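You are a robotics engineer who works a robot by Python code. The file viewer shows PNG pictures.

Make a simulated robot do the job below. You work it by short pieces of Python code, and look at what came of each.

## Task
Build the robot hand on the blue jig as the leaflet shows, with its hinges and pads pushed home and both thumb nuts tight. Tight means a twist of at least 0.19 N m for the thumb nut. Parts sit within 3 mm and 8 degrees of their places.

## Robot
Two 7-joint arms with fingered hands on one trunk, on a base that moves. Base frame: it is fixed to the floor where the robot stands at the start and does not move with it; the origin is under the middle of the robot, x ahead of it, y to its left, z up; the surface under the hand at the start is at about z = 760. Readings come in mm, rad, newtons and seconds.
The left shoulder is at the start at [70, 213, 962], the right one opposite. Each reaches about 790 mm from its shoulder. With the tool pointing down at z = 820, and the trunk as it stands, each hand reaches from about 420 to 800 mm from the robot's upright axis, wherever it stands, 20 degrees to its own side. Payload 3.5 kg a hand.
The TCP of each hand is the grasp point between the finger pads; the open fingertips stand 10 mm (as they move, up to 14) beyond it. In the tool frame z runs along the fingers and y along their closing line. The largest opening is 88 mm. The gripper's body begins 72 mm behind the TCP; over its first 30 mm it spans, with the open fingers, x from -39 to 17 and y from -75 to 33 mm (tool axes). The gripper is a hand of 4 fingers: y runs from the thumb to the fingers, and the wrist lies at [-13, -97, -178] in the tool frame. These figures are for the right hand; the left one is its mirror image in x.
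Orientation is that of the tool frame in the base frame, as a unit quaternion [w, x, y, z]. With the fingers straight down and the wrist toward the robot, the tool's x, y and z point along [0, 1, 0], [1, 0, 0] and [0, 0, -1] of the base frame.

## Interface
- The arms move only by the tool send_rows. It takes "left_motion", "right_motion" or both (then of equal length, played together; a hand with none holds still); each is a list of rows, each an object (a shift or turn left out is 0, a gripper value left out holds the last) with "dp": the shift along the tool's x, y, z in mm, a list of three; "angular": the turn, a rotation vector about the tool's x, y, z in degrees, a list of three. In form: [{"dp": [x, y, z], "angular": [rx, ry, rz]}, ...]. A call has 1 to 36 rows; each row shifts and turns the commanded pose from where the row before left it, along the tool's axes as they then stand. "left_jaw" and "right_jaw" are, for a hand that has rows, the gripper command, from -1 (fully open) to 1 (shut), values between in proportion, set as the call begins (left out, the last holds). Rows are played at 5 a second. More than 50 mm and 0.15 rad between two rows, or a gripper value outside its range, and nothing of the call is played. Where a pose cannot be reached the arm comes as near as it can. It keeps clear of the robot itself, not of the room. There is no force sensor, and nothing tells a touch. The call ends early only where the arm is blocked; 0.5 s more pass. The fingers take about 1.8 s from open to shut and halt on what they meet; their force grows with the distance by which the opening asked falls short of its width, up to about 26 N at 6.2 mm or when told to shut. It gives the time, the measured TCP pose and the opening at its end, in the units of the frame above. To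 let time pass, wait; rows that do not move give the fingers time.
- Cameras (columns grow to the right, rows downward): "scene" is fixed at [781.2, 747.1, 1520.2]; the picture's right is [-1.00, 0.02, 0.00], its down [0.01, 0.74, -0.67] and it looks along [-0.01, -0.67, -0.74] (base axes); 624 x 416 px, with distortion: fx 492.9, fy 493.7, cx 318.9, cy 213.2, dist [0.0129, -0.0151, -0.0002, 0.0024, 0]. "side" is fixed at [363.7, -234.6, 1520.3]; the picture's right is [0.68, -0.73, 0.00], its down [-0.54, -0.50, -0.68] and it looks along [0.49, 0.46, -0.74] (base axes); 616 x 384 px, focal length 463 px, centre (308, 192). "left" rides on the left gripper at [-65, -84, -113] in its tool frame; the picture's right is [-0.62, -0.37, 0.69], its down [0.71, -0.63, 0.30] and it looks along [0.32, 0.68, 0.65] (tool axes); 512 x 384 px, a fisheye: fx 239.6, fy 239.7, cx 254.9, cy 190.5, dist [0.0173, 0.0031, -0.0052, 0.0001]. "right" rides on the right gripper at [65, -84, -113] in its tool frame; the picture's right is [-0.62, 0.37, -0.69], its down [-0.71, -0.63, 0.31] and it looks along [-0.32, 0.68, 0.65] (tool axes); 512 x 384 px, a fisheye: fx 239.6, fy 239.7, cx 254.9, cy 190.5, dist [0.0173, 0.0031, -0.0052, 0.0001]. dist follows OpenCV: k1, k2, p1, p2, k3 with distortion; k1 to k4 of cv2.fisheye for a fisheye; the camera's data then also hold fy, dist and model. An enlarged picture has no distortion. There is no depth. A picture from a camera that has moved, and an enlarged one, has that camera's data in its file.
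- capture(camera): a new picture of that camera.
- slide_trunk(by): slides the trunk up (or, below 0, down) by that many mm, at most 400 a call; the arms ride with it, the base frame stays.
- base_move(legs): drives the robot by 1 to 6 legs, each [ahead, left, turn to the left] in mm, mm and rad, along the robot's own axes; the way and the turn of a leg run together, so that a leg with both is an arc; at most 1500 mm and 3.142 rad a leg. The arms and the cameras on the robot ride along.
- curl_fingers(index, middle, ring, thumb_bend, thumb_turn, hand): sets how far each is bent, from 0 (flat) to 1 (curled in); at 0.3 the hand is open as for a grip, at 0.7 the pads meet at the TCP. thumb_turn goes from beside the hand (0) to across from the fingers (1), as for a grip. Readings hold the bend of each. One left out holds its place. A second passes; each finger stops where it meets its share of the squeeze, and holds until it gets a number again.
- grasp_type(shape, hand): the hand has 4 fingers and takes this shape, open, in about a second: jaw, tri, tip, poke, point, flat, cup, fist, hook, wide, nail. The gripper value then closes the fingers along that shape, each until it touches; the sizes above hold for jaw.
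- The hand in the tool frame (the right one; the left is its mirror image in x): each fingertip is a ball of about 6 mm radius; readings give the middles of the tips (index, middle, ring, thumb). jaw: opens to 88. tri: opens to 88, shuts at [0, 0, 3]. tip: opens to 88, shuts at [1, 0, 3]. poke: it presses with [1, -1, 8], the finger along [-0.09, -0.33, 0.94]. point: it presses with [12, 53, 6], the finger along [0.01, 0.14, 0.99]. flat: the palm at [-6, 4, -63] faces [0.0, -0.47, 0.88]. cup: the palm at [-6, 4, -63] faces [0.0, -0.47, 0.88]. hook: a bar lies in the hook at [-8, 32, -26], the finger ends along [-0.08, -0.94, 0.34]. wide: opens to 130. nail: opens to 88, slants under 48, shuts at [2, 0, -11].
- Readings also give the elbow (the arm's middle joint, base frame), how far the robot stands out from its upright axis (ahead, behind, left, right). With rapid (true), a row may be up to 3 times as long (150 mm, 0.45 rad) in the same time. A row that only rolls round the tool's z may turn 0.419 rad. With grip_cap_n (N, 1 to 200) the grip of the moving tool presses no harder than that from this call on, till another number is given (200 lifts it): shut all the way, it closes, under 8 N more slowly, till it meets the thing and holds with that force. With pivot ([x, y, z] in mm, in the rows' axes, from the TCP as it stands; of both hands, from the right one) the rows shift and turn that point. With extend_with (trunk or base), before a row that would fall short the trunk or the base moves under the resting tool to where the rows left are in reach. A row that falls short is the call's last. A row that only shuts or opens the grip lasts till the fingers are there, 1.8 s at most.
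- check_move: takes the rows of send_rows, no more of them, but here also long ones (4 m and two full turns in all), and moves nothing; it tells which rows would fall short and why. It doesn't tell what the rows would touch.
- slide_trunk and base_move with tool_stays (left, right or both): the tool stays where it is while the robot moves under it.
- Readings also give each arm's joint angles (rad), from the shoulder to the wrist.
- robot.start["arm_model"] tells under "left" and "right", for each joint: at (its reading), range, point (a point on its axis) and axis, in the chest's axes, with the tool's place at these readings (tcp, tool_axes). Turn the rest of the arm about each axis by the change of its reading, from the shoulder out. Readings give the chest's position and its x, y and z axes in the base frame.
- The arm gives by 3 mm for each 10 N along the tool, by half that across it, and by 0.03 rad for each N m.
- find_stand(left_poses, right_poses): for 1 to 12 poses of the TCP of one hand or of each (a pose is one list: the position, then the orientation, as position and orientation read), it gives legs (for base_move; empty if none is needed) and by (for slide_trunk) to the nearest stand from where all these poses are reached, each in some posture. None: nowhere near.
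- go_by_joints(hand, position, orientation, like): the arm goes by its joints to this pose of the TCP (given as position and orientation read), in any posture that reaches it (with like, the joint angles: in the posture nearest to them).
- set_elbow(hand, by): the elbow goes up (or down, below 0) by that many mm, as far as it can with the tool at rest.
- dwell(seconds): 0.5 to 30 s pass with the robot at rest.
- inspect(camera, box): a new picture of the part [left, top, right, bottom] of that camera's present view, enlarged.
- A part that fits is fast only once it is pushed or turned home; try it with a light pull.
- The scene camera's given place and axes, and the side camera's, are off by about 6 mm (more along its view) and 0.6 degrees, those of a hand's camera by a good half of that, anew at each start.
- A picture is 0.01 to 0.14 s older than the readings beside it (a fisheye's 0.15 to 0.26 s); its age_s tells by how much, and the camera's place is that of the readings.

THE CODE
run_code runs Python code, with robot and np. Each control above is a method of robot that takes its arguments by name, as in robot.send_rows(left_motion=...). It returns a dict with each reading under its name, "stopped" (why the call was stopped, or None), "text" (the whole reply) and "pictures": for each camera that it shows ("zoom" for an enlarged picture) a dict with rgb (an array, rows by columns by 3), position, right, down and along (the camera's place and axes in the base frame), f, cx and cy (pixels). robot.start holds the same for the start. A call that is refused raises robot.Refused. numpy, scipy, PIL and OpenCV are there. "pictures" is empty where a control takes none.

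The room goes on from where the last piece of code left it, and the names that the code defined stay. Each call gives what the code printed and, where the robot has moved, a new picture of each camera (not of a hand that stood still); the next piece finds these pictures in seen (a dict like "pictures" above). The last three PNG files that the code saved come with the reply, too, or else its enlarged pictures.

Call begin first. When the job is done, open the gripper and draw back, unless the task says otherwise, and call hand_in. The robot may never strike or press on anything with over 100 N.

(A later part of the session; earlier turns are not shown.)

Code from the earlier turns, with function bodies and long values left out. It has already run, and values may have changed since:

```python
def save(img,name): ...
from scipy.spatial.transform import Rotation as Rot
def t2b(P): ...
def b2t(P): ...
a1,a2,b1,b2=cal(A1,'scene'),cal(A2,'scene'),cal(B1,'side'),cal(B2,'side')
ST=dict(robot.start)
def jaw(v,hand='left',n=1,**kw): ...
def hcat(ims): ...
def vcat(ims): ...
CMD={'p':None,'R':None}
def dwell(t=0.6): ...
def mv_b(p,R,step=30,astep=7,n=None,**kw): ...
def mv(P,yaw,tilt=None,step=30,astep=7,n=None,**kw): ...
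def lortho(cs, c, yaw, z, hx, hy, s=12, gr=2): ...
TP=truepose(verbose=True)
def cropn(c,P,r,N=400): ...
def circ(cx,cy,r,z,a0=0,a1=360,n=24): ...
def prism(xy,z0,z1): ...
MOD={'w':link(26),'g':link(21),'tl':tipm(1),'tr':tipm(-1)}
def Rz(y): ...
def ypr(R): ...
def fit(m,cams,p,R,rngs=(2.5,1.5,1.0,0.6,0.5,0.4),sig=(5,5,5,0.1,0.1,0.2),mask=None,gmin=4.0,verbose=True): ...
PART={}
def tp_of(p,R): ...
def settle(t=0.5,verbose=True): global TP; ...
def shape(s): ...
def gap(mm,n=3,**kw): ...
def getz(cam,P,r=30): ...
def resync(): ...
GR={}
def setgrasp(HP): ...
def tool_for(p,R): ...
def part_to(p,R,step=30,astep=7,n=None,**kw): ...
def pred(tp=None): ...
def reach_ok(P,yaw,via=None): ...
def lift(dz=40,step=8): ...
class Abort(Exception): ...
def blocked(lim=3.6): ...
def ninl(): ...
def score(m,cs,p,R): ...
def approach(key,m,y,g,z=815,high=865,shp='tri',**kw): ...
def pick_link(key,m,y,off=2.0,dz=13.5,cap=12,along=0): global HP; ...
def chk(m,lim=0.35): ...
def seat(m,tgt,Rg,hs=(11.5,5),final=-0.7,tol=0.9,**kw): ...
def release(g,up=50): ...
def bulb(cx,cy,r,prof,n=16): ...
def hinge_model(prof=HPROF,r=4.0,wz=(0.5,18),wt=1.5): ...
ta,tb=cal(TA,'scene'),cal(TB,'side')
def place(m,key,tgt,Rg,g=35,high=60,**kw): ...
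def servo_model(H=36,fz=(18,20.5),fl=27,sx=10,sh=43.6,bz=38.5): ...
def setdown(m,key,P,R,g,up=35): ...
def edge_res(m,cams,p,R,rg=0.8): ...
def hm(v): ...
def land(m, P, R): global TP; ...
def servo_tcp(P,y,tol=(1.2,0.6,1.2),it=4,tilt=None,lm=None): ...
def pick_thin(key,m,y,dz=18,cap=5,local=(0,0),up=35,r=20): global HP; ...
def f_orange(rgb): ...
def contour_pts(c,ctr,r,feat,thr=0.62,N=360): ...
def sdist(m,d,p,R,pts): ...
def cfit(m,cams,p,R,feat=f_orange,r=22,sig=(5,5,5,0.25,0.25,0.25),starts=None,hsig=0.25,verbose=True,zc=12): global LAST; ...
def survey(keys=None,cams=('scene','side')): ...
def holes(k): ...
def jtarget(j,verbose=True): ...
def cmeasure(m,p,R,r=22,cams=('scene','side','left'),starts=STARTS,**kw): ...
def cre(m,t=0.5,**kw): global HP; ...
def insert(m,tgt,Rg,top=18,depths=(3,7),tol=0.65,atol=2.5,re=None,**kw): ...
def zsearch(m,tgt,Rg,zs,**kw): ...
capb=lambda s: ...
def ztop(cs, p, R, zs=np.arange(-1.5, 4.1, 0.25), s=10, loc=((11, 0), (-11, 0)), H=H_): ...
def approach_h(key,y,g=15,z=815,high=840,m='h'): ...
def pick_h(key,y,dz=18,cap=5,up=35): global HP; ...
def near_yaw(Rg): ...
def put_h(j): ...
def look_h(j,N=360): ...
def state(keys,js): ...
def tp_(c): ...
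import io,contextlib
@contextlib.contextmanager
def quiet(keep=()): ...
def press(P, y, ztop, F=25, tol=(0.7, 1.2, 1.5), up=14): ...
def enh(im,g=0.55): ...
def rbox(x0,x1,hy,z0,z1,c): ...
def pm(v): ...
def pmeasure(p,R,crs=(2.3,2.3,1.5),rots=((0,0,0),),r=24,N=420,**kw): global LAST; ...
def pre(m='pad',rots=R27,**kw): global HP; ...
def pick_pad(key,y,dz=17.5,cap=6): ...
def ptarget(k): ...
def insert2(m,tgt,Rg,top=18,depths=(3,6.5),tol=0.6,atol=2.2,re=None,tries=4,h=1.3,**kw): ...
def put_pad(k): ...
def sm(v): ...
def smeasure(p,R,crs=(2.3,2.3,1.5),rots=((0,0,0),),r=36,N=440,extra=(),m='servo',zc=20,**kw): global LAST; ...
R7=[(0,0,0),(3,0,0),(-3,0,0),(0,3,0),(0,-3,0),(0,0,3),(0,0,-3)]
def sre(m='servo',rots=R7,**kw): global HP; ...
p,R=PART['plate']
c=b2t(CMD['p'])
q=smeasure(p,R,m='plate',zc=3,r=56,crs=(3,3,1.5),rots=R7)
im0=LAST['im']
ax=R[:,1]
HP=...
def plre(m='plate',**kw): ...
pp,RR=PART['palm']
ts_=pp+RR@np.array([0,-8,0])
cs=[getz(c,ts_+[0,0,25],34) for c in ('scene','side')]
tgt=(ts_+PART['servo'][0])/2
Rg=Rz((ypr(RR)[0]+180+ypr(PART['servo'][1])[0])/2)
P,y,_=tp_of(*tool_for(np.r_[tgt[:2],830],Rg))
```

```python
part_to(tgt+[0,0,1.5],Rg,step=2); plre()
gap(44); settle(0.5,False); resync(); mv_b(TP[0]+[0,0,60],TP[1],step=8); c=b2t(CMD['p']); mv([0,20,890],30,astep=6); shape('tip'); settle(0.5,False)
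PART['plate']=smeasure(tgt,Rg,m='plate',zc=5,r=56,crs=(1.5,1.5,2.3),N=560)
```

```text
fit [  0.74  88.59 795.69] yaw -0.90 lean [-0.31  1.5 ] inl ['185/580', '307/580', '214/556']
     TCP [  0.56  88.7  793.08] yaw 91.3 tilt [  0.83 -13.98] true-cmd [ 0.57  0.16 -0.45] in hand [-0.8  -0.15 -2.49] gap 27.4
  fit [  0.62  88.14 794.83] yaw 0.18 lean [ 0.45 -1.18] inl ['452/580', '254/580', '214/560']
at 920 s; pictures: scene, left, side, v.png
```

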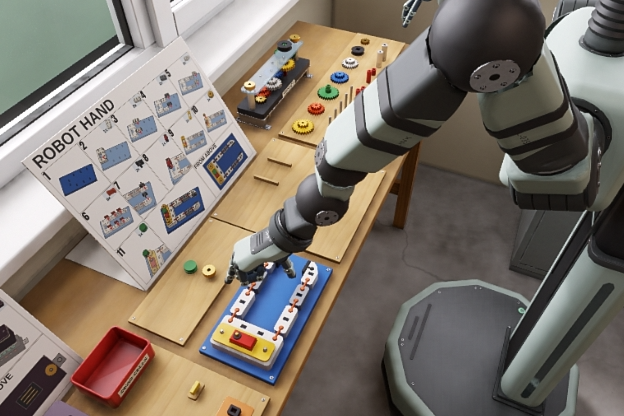

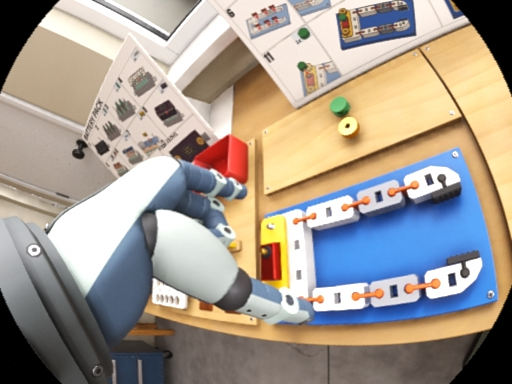

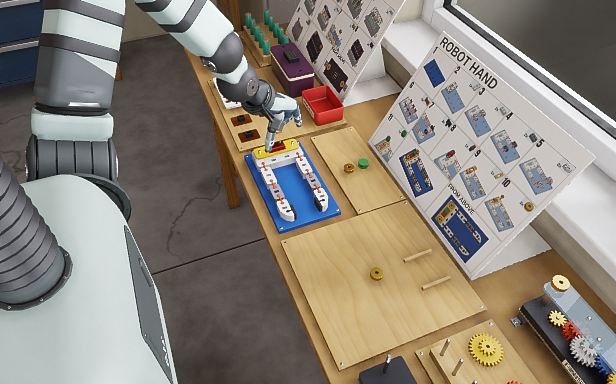

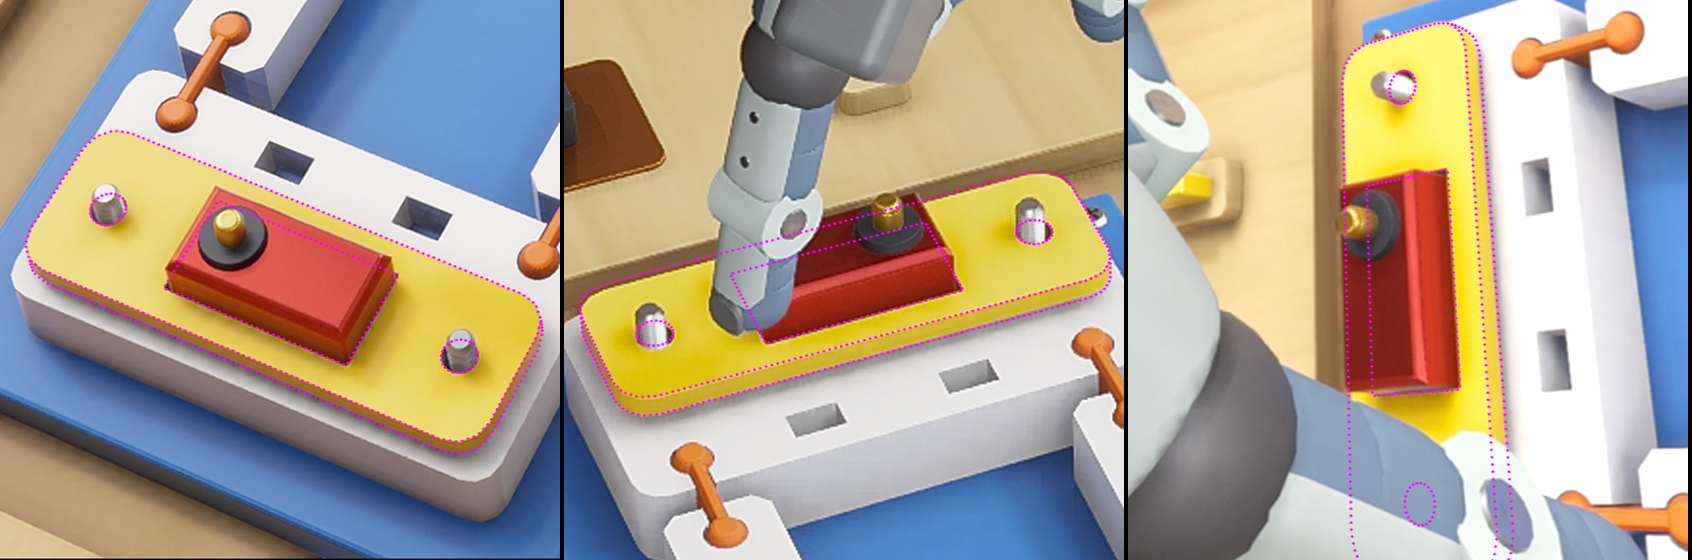

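```python
resync(); gap(38); print(reach_ok([136,-18,783],90,[([136,-18,860],90)]))
mv([136,-18,860],90,astep=6); mv([136,-18,825],90,step=12); settle()
cs=[getz(c,np.array([150,-16,780.]),40) for c in ('scene','side','left')]
for c in cs: c['rgb']=enh(c['rgb'],0.8)
save(vcat([hcat([lortho([c],(136.1,-17.9),0,785,18,18,12,2) for c in (a2,b2,cs[2])]),hcat([lortho([c],(175.3,-13.3),0,782,18,18,12,2) for c in (a2,b2,cs[2])])]),'v.png')
save(hcat([cropn(c,np.array([155,-16,778.]),38,560)['rgb'] for c in (a2,b2,cs[2])]),'v2.png')
```

```text
True
  pnp ['T1'] res 0.4 d [-0.98 -0.33 -0.02]
  TCP [137.68 -18.97 824.48] yaw 90.24 tilt [-0.13  0.36] true-cmd [ 1.68 -0.97 -0.52] gap 39.0
at 928 s; pictures: scene, left, side, v.png, v2.png
```

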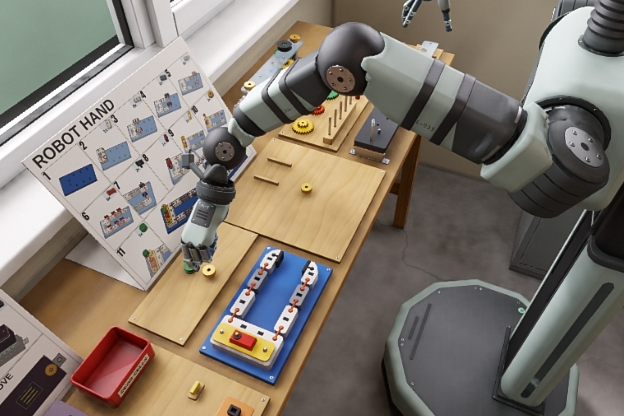

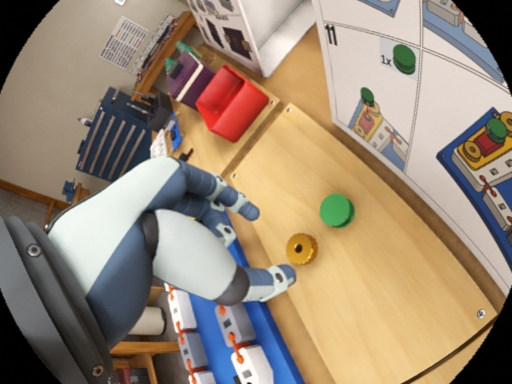

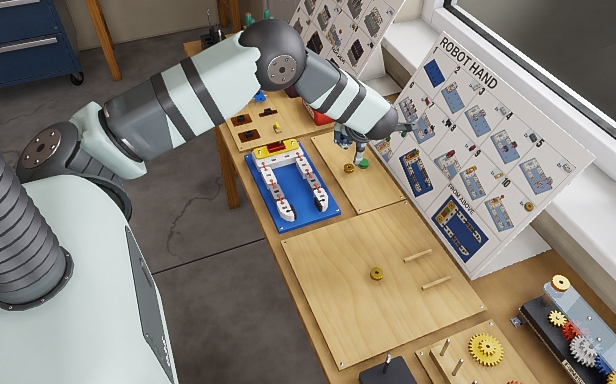

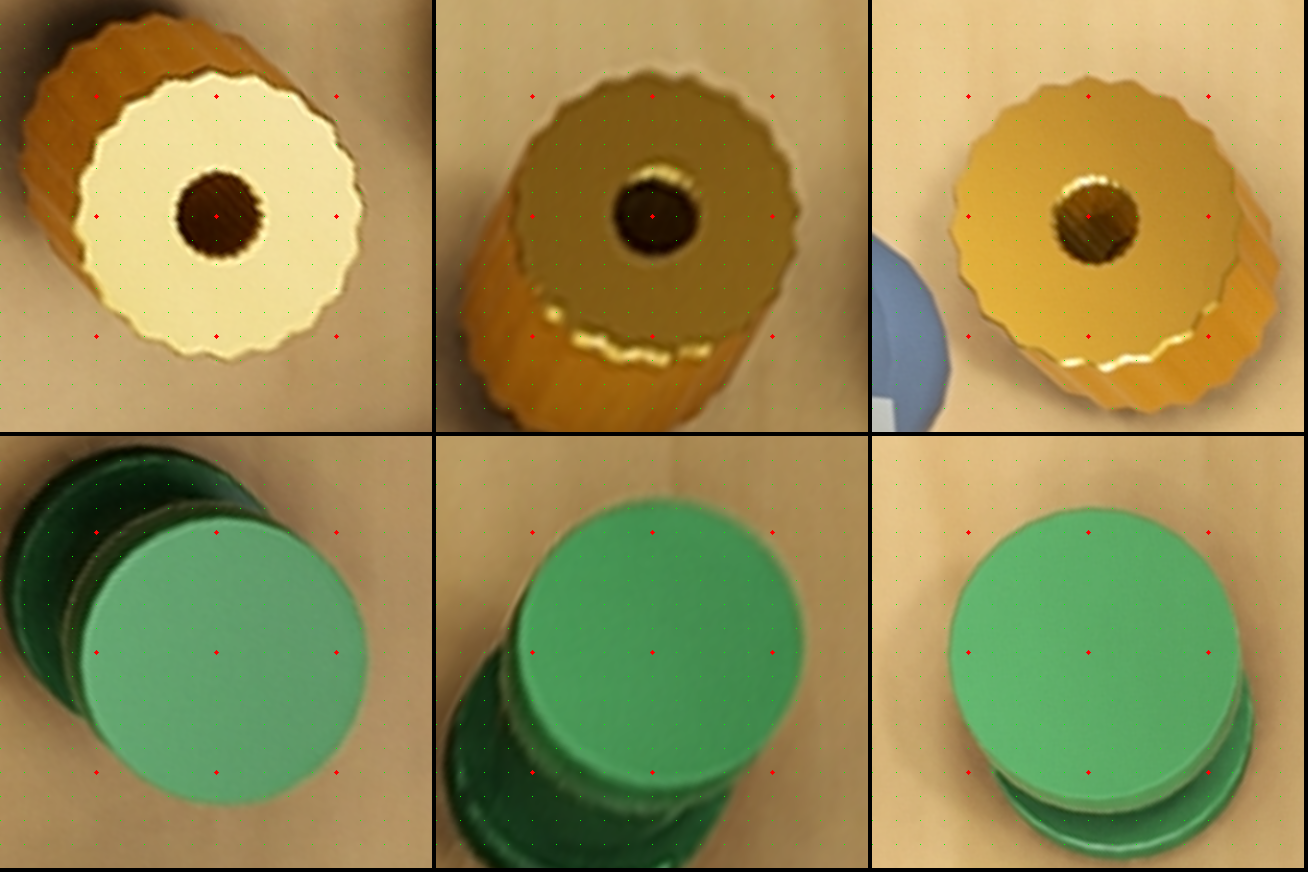

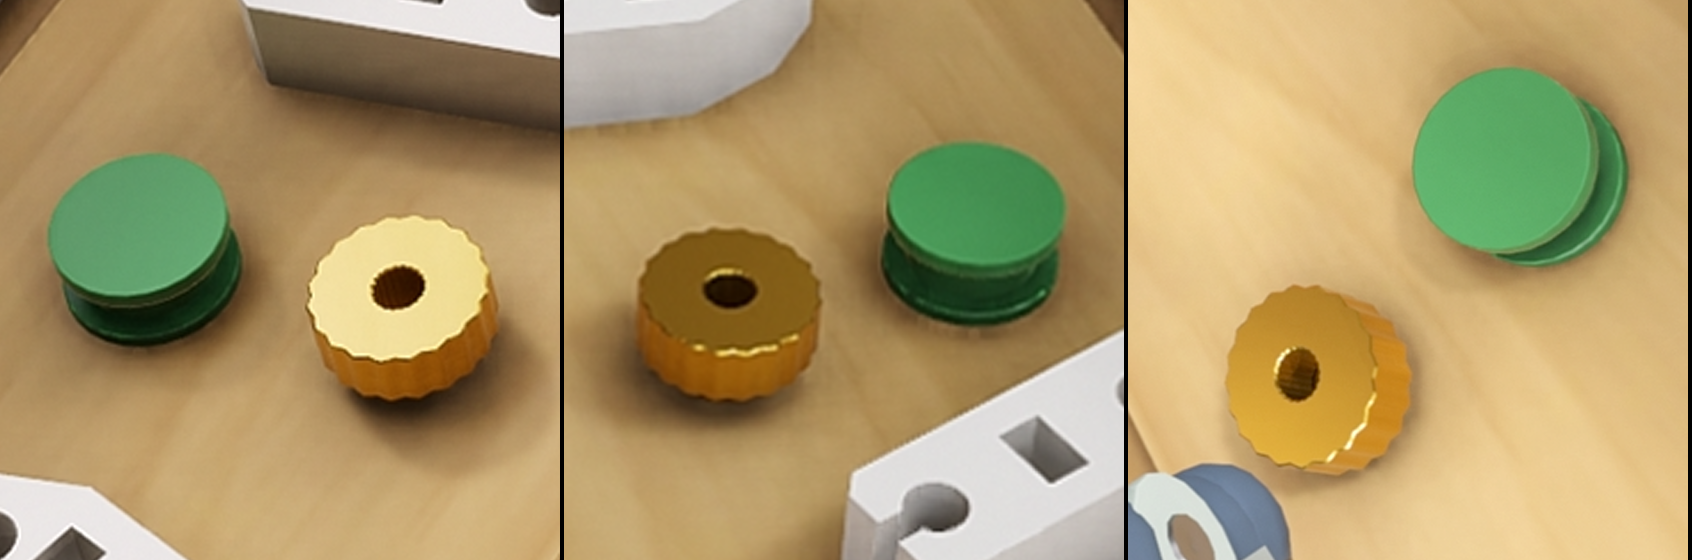

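```python
def nm(z0=4.5,r=11.85,H=14): return dict(edges=[circ(0,0,r,H,n=36),circ(0,0,3.6,H)],hulls=[prism(circ(0,0,r,0,n=36)[:-1,:2],z0,H)],zs=H-0.1)
NS=(5,5,5,0.15,0.15,1e-3)
for z0 in (3,4,5):
    q=fit(nm(z0),[a2,b2],np.array([136.2,-17.8,771]),np.eye(3),rngs=(1,0.7,0.5),sig=(5,5,5,1e-3,1e-3,1e-3))
MOD['nut']=nm(4.0)
PART['nut2']=fit(MOD['nut'],[a2,b2],np.array([136.2,-17.8,771]),np.eye(3),rngs=(1,0.7,0.5),sig=(5,5,0.05,1e-3,1e-3,1e-3))
PART['nut1']=fit(MOD['nut'],[ta,tb],np.array([62.8,-289.5,771]),np.eye(3),rngs=(1,0.7,0.5),sig=(5,5,0.05,1e-3,1e-3,1e-3))
R5=[(0,0,0),(4,0,0),(-4,0,0),(0,4,0),(0,-4,0)]
def nre(m='nut',**kw): sre(m,zc=9,r=22,rots=R5,sig=NS,N=400,**kw)
def pick_round(key,m,y,dz,cap=8,up=35):
    p,R=PART[key]; q=smeasure(p,R,m=m,zc=9,r=22,crs=None,sig=(5,5,0.05,1e-3,1e-3,1e-3))
    if np.linalg.norm(q[0]-p)>0.8 or max(score(m,LAST['cs'],*q))<0.5: raise Abort('not where expected')
    P=p+[0,0,dz]
    resync(); mv(P+[0,0,13],y,step=8); servo_tcp(P+[0,0,13],y,tol=(2,1.5,2),it=2,lm=(m,p,R))
    resync(); mv(P,y,step=5); servo_tcp(P,y,tol=(0.55,1.0,1.0),lm=(m,p,R),it=6)
    jaw(1,n=2,grip_cap_n=cap); settle(0.6,False); print('  gap',ST['left_finger_gap'],ST['left_fingertips'][0],ST['left_fingertips'][3])
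    setgrasp((p,R)); lift(up); nre(m,crs=(3,3,2.3))
pick_round('nut2','nut',90,12.3)
```

```text
fit [136.24 -17.76 771.07] yaw -0.00 lean [0. 0.] inl ['93/152', '76/154']
  fit [136.25 -17.76 771.09] yaw -0.00 lean [ 0. -0.] inl ['94/150', '76/152']
  fit [136.31 -17.74 771.09] yaw -0.00 lean [0. 0.] inl ['118/148', '100/150']
  fit [136.27 -17.79 771.01] yaw -0.00 lean [ 0. -0.] inl ['91/150', '79/152']
  fit [  62.9  -289.42  770.99] yaw 0.00 lean [ 0. -0.] inl ['101/150', '84/152']
  fit [136.42 -17.98 770.96] yaw -0.00 lean [ 0. -0.] inl ['84/150', '67/152', '96/148']
  tcp err (tool axes) [ 0.99 -0.77 -0.6 ]
  tcp err (tool axes) [-0.05  0.41 -0.17]
  gap 19.9 [0.0, 14.9, 3.6] [-1.0, -15.0, 2.5]
  fit [136.59 -17.84 806.23] yaw -0.02 lean [-0.67  3.32] inl ['31/152', '42/152', '72/150']
     TCP [136.55 -17.38 818.42] yaw 90.1 tilt [ 0.06 -0.23] true-cmd [0.14 0.17 0.57] in hand [ 0.01 -0.46 12.2 ] gap 19.9
at 935 s; pictures: scene, left, side, v.png
```

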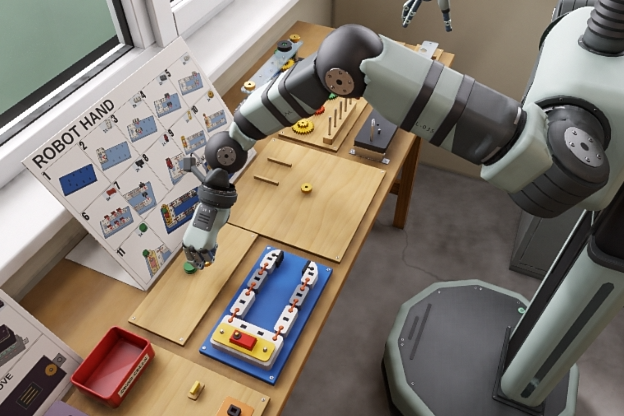

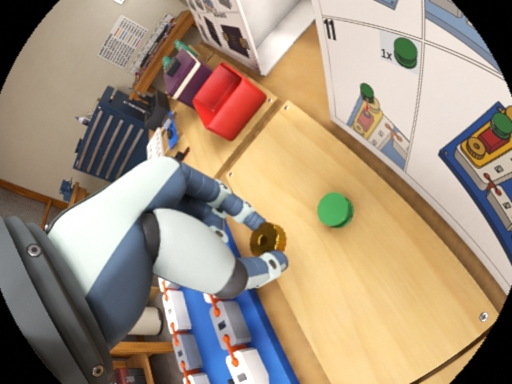

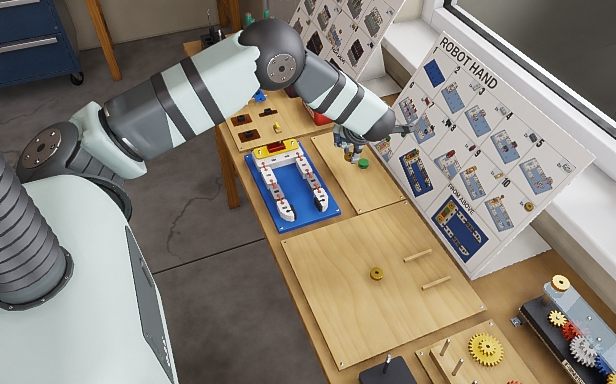

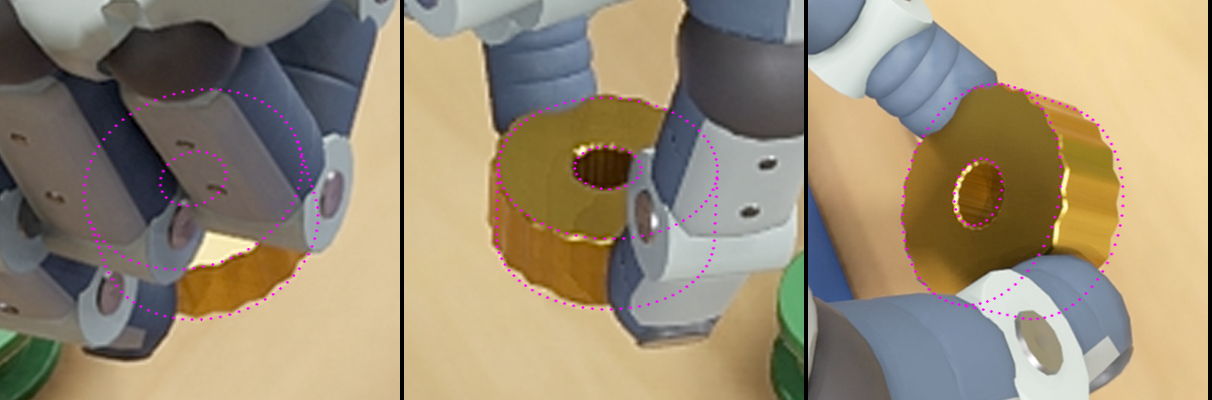

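```python
MOD['nut']=nm(5.0); nre(crs=(1.5,1.5,0.8))
survey(['palm']); pp,RR=PART['palm']; STUD={'+':pp+RR@np.array([-40,-8,0]),'-':pp+RR@np.array([40,-8,0])}; print(STUD)
for k in '+-':
    S_=STUD[k]; print(k,reach_ok([S_[0],S_[1],812],45,[([S_[0],S_[1],850],135),([S_[0],S_[1],812],135)]))
def Rtool_yaw(y):
    # upright part turn that puts the tool at yaw y
    y0=tp_of(*tool_for(np.zeros(3),np.eye(3)))[1]; return Rz(y-y0)
S_=STUD['+']; Rg=Rtool_yaw(130)
part_to([HP[0][0],HP[0][1],830],HP[1],step=10); part_to([S_[0],S_[1],830],Rg,step=20,astep=6); part_to([S_[0],S_[1],811],Rg,step=6); nre()
```

```text
fit [136.44 -17.33 806.18] yaw -0.03 lean [-1.31  0.4 ] inl ['47/150', '54/150', '95/146']
     TCP [136.33 -17.41 818.69] yaw 90.1 tilt [ 0.04 -0.21] true-cmd [-0.22 -0.04  0.26] in hand [-0.06  0.09 12.51] gap 19.8
palm  fit [  0.1   80.01 774.01] yaw -179.35 lean [-0.01 -0.03] inl ['617/757', '487/757']
{'+': array([ 40.01,  88.47, 774.02]), '-': array([-39.99,  87.56, 774.01])}
+ True
- True
  fit [ 40.06  89.07 812.28] yaw 39.45 lean [0.82 1.85] inl ['15/150', '100/150', '96/146']
     TCP [ 39.56  89.69 824.34] yaw 129.6 tilt [-0.31  0.99] true-cmd [-0.69  1.23  0.83] in hand [-0.19 -0.86 12.05] gap 18.7
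at 941 s; pictures: scene, left, side, v.png
```

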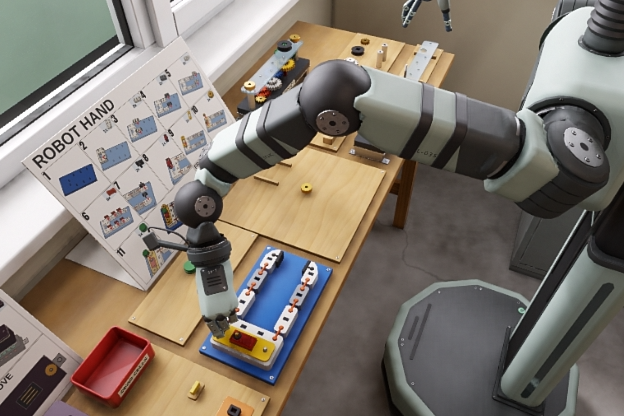

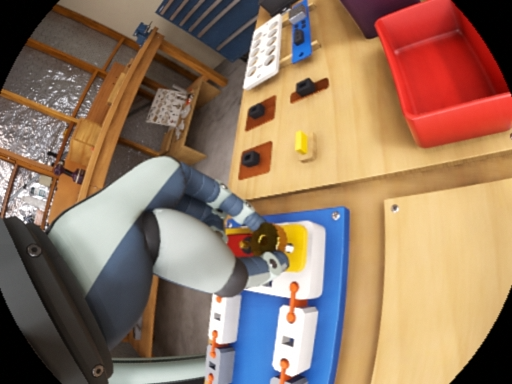

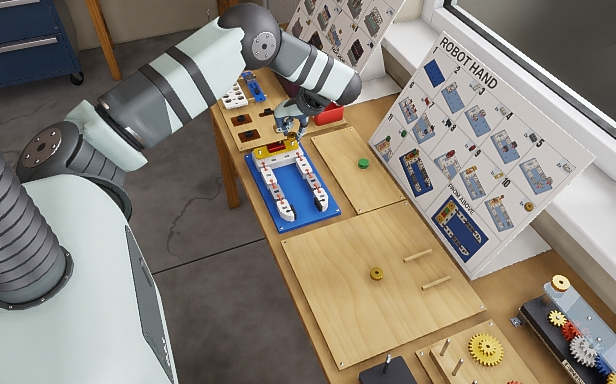

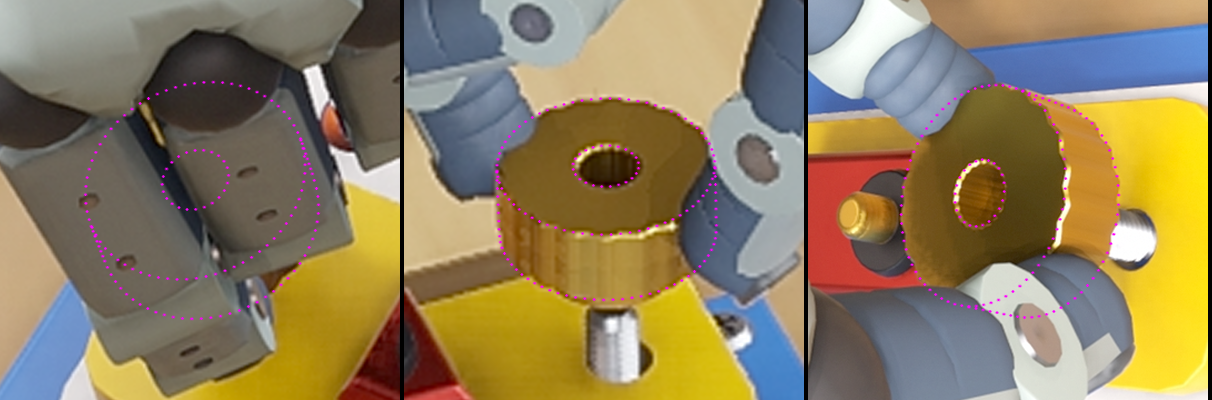

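```python
def nut_on(k):
    S_=STUD[k]
    for i in range(6):
        e=np.linalg.norm((HP[0]-S_)[:2]); l=np.linalg.norm(ypr(HP[1])[1])
        if e<0.55 and l<2.2 and HP[0][2]<809.5: break
        part_to([S_[0],S_[1],808.3],Rtool_yaw(130),step=4); nre()
    mv_b(TP[0]-[0,0,HP[0][2]-803.0],TP[1],step=2); nre()
nut_on('+')
```

```text
fit [ 39.63  88.71 808.49] yaw 40.05 lean [ 0.25 -0.16] inl ['19/148', '83/150', '93/146']
     TCP [ 38.78  88.9  820.38] yaw 130.2 tilt [-1.58 -0.69] true-cmd [-0.55  0.2   0.02] in hand [-0.39 -1.02 11.87] gap 18.7
  fit [ 40.35  87.65 803.01] yaw 39.99 lean [-0.51  1.24] inl ['14/148', '105/150', '96/148']
     TCP [ 40.05  88.04 815.11] yaw 130.2 tilt [-1.46 -0.66] true-cmd [ 1.27 -0.86  0.22] in hand [ 0.17 -0.8  12.08] gap 18.5
at 943 s; pictures: scene, left, side, v.png
```

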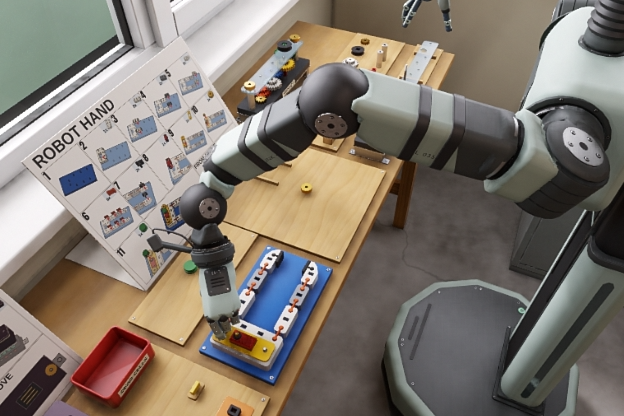

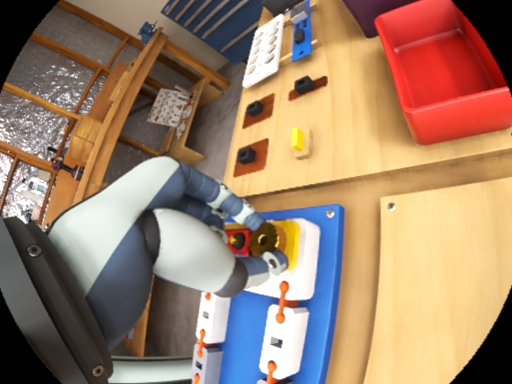

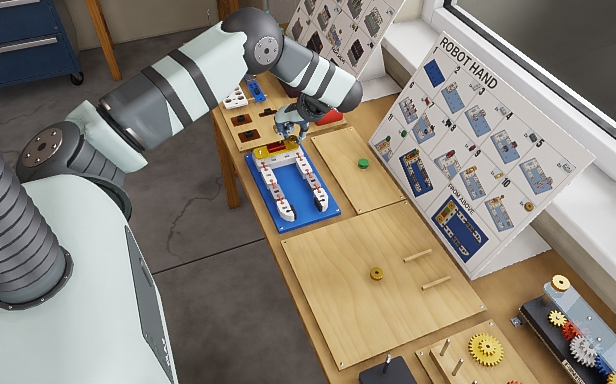

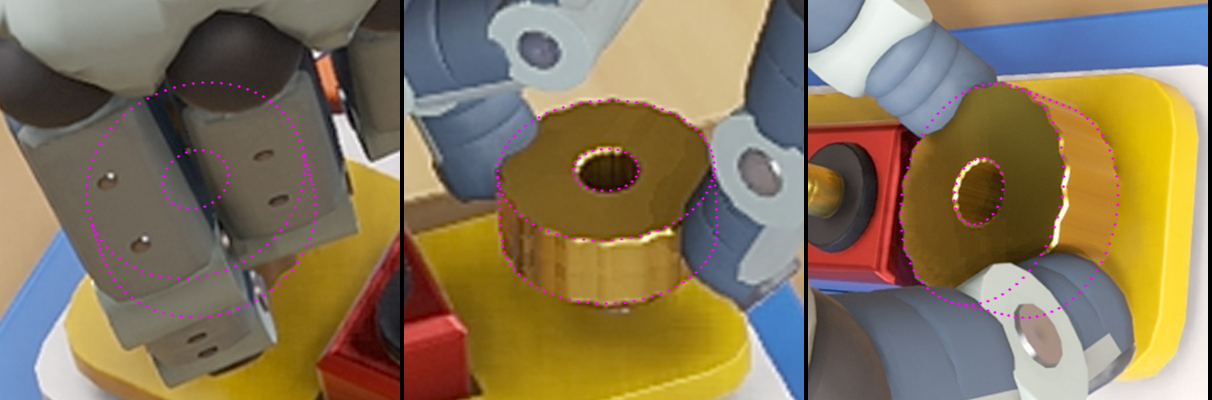

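```python
part_to([S_[0],S_[1],801.0],Rtool_yaw(130),step=1.5); nre()
```

```text
fit [ 40.25  87.74 803.01] yaw 39.95 lean [-0.08  0.86] inl ['12/148', '110/150', '100/148']
     TCP [ 40.19  88.02 814.66] yaw 130.1 tilt [-2.36 -0.88] true-cmd [ 0.37 -0.58  1.55] in hand [ 0.31 -0.74 11.62] gap 19.2
at 945 s; pictures: scene, side, v.png
```

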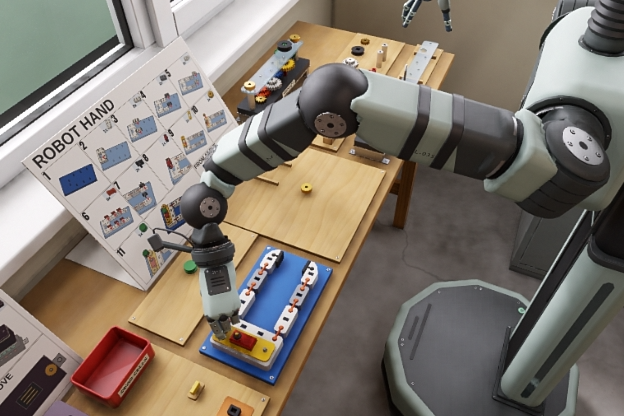

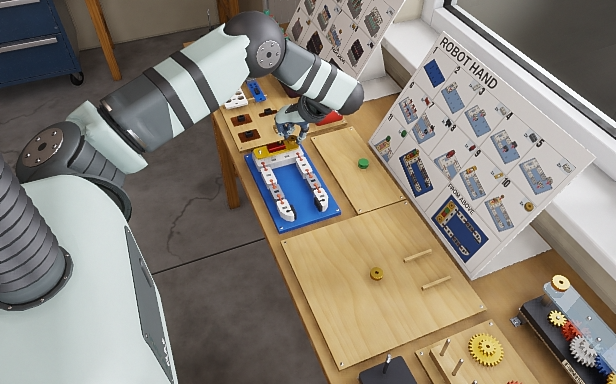

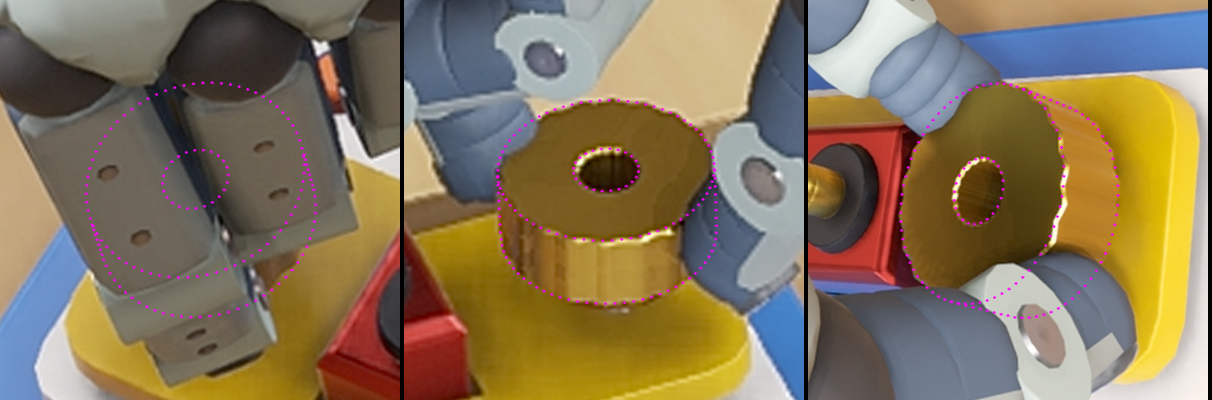

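```python
def turn(k,dyaw,dz=0,astep=8,**kw):
    S_=t2b(STUD[k]); Q=Rot.from_euler('z',dyaw,degrees=True).as_matrix(); d=CMD['p']-S_
    return mv_b(S_+Q@d+[0,0,dz],Q@CMD['R'],astep=astep,**kw)
turn('+',-80); nre(); im0=LAST['im']
gap(32); settle(0.5,False)
q=smeasure(HP[0],np.eye(3),m='nut',zc=9,r=22,crs=(1.5,1.5,1.5),sig=NS,N=400); save(vcat([im0,LAST['im']]),'v.png'); print(b2t(TP[0]))
```

```text
fit [ 39.67  87.85 802.75] yaw -40.16 lean [-0.13  1.52] inl ['37/148', '52/150', '80/146']
     TCP [ 39.59  89.28 812.92] yaw 50.1 tilt [-2.76 -0.79] true-cmd [-0.01  1.06 -1.74] in hand [-0.84 -1.53 10.12] gap 18.8
  fit [ 39.55  87.86 803.12] yaw -0.00 lean [-0.34  1.09] inl ['34/148', '80/150', '117/148']
[ 39.35  89.4  812.98]
at 950 s; pictures: scene, left, side, v.png
```

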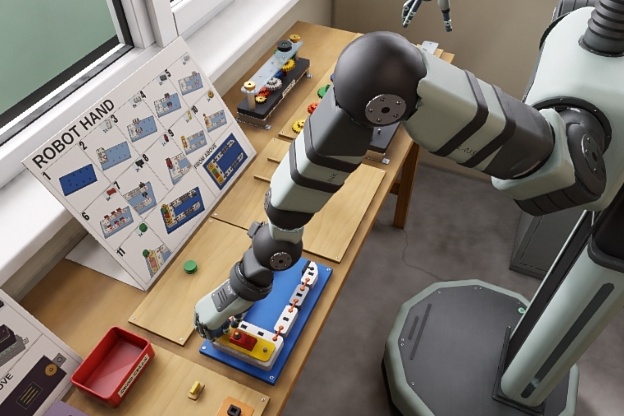

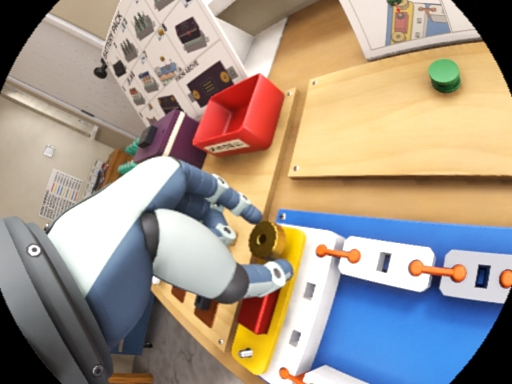

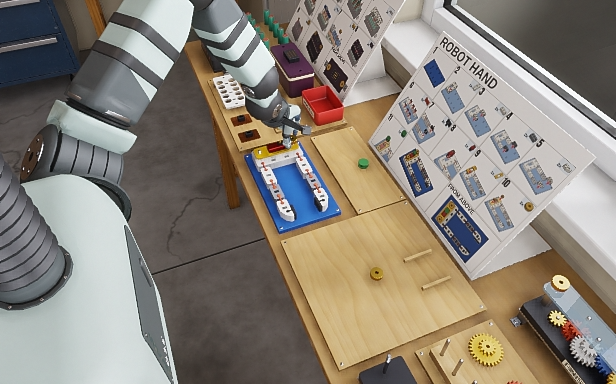

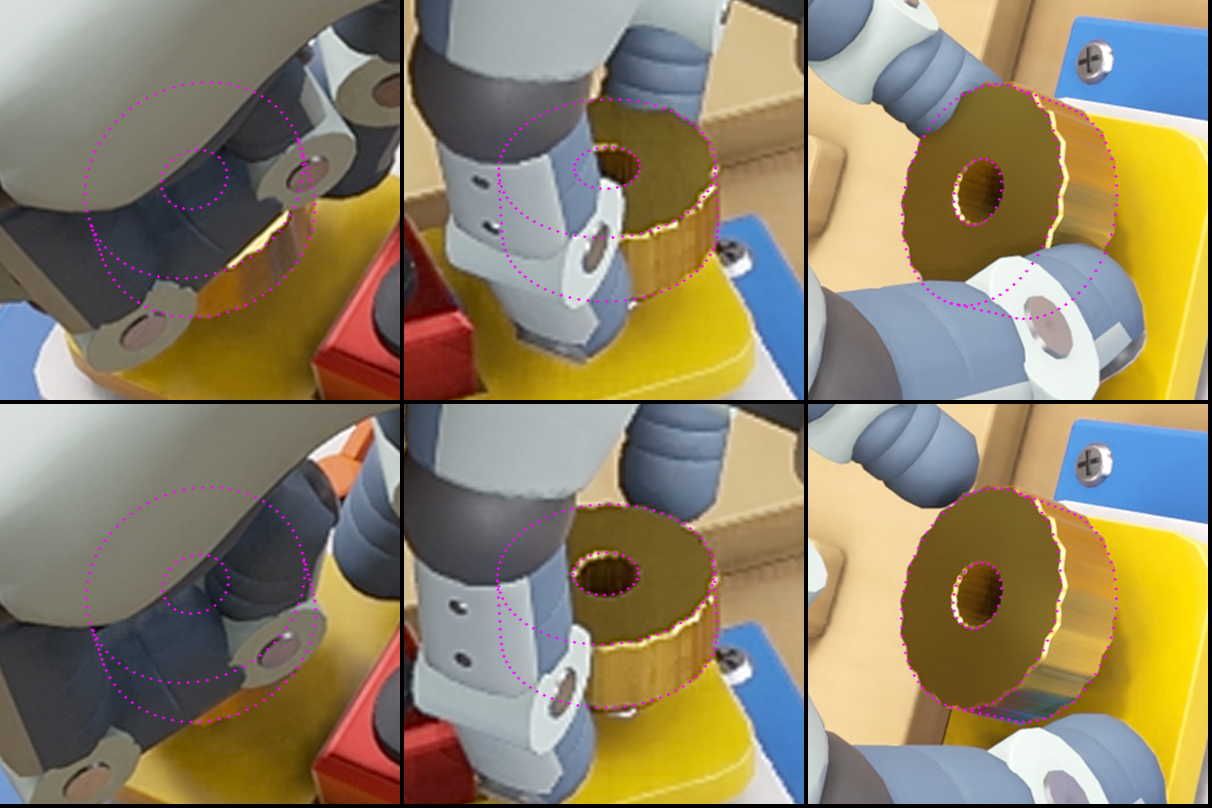

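```python
NZ={'+':803.0}; NLOG={'+':[],'-':[]}
def nut_meas(k,verbose=True):
    S_=STUD[k]; p=np.array([S_[0],S_[1],NZ[k]])
    q=smeasure(p,np.eye(3),m='nut',zc=9,r=22,crs=(1.5,1.5,1.5),sig=(2,2,3,0.05,0.05,1e-3),N=400); NZ[k]=q[0][2]; NLOG[k].append(q); return q
def stroke(k,cap=8,y0=130,y1=50,press_=1.2,g=32,meas=True):
    S_=STUD[k]; resync(); P=np.array([S_[0],S_[1],NZ[k]+12.3])
    mv(P,y0,step=3,astep=12)
    with contextlib.redirect_stdout(io.StringIO()): servo_tcp(P,y0,tol=(0.8,1.0,1.0),it=3)
    if meas: nut_meas(k)
    jaw(1,n=2,grip_cap_n=cap); resync(); CMD['p']=CMD['p'].copy()
    turn(k,-8,dz=-press_); turn(k,y1-y0+8,dz=-0.2); settle(0.5,False); p,y,tl=tp_of(*TP); g1=ST['left_finger_gap']
    print('   end TCP',p,'yaw %.2f'%y,'gap',g1)
    gap(g); settle(0.5,False)
for i in range(4): stroke('+')
```

```text
fit [ 39.52  88.27 802.83] yaw -0.00 lean [-0.2   0.95] inl ['13/148', '108/150', '126/146']
   end TCP [ 40.38  88.03 813.88] yaw 49.67 gap 18.4
  fit [ 40.03  87.11 802.65] yaw 0.00 lean [-0.26  1.27] inl ['18/148', '115/150', '118/146']
   end TCP [ 41.06  88.98 814.87] yaw 50.10 gap 18.3
  fit [ 40.23  87.62 802.31] yaw 0.00 lean [0.01 1.07] inl ['17/148', '118/150', '126/146']
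   end TCP [ 40.68  89.95 814.15] yaw 50.07 gap 17.2
  fit [ 39.27  88.38 802.28] yaw 0.00 lean [0.01 1.04] inl ['11/148', '113/150', '121/146']
   end TCP [ 40.23  85.72 815.22] yaw 49.92 gap 16.4
at 992 s; pictures: scene, left, side, v.png
```

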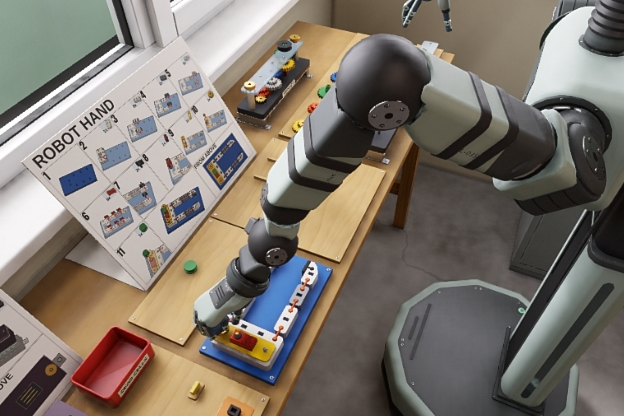

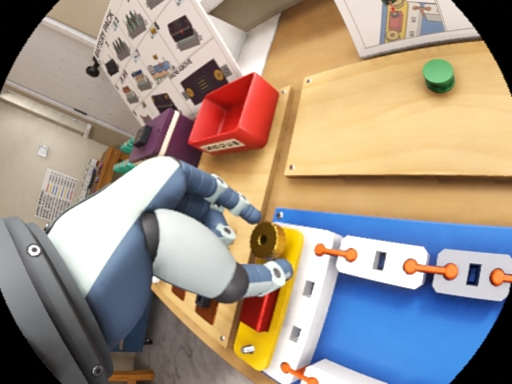

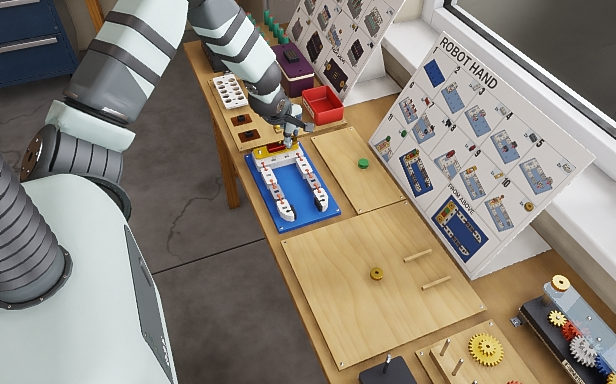

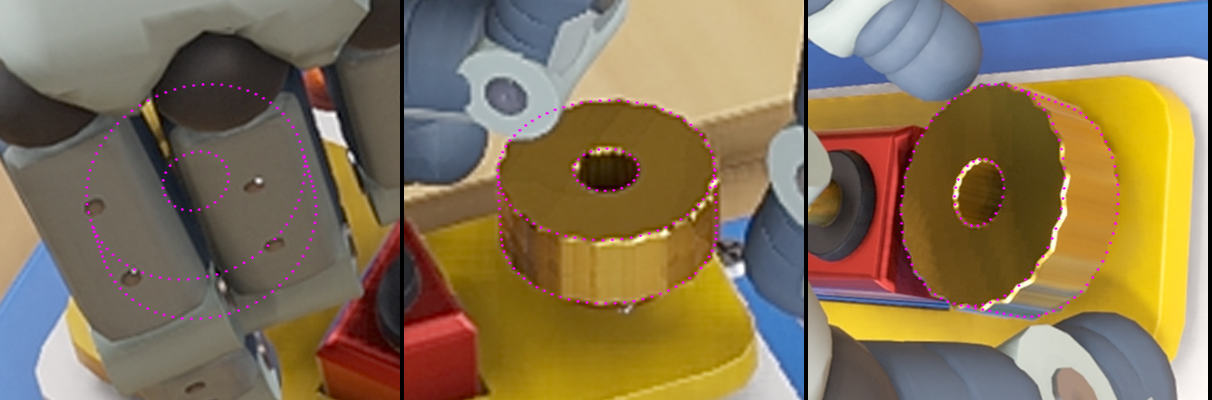

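```python
for i in range(11):
    stroke('+')
    if NZ['+']<800.62: break
```

```text
fit [ 39.94  87.3  801.98] yaw 0.00 lean [-0.42  0.9 ] inl ['14/148', '117/150', '122/146']
   end TCP [ 40.71  86.47 812.64] yaw 49.83 gap 22.2
  fit [ 39.1   88.36 801.92] yaw -0.00 lean [0.16 0.84] inl ['18/148', '115/150', '118/146']
   end TCP [ 41.01  87.13 813.94] yaw 50.28 gap 19.6
  fit [ 40.32  87.71 801.65] yaw 0.00 lean [-0.52  1.09] inl ['24/148', '117/150', '127/146']
   end TCP [ 41.08  86.81 812.97] yaw 50.39 gap 21.6
  fit [ 40.19  87.24 801.39] yaw 0.00 lean [-0.18  0.88] inl ['13/148', '117/150', '123/146']
   end TCP [ 40.09  88.57 814.16] yaw 50.19 gap 21.3
  fit [ 39.86  88.09 801.17] yaw 0.00 lean [-0.11  1.36] inl ['9/150', '116/150', '125/146']
   end TCP [ 40.79  88.04 813.13] yaw 50.33 gap 18.1
  fit [ 39.64  88.03 801.05] yaw 0.00 lean [-0.11  0.9 ] inl ['12/148', '123/150', '124/146']
   end TCP [ 40.5   87.46 813.27] yaw 49.70 gap 17.6
  fit [ 40.21  87.22 800.8 ] yaw 0.00 lean [-0.28  1.13] inl ['18/148', '124/150', '121/146']
   end TCP [ 41.89  86.89 812.55] yaw 49.90 gap 17.9
  fit [ 39.27  88.27 800.64] yaw -0.00 lean [-0.19  1.32] inl ['22/148', '114/150', '113/146']
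   end TCP [ 40.16  87.83 812.99] yaw 50.17 gap 16.5
  fit [ 40.12  87.14 800.29] yaw 0.00 lean [-0.13  1.3 ] inl ['13/148', '114/150', '115/146']
   end TCP [ 40.14  88.6  811.87] yaw 49.91 gap 19.3
at 1087 s; pictures: scene, left, side, v.png
```

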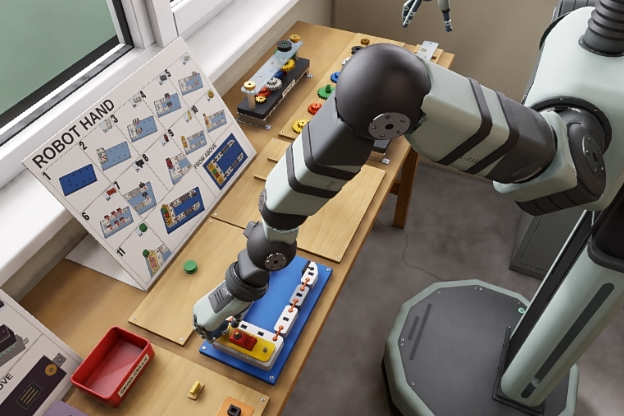

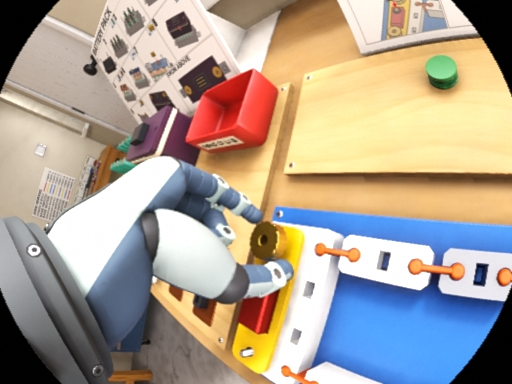

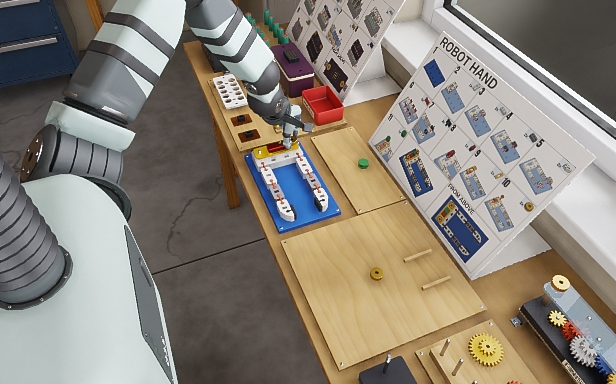

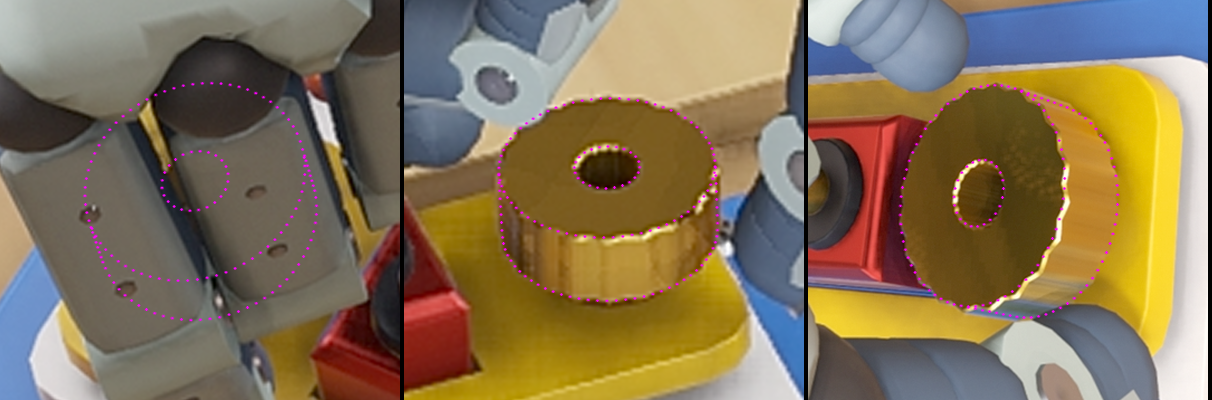

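```python
import inspect
settle(0.5); resync(); mv_b(TP[0]+[0,0,50],TP[1],step=8); settle(0.5)
p,R=PART['nut1']; print(p)
for y in (0,30,60,90):
    print(y, reach_ok(p+[0,0,12],y,via=[(np.array([p[0],p[1],862]),y)]))
print(ST['left_finger_gap'])
```

```text
pnp ['J1', 'T1'] res 0.1 d [-0.51 -0.06 -0.34]
  TCP [ 39.55  89.5  811.16] yaw 50.01 tilt [ 0.04 -0.31] true-cmd [-0.12  1.19 -0.32] gap 32.6
  pnp ['J1', 'T1'] res 0.3 d [-0.27 -0.44 -0.42]
  TCP [ 39.52  90.42 859.68] yaw 50.02 tilt [ 0.08 -0.27] true-cmd [-0.03  0.92 -1.48] gap 32.6
[  62.9  -289.42  770.99]
0 True
30 True
60 True
90 True
32.6
at 1090 s; pictures: scene, left, side, 3584_zoom.png, 3585_zoom.png, 3586_zoom.png
```

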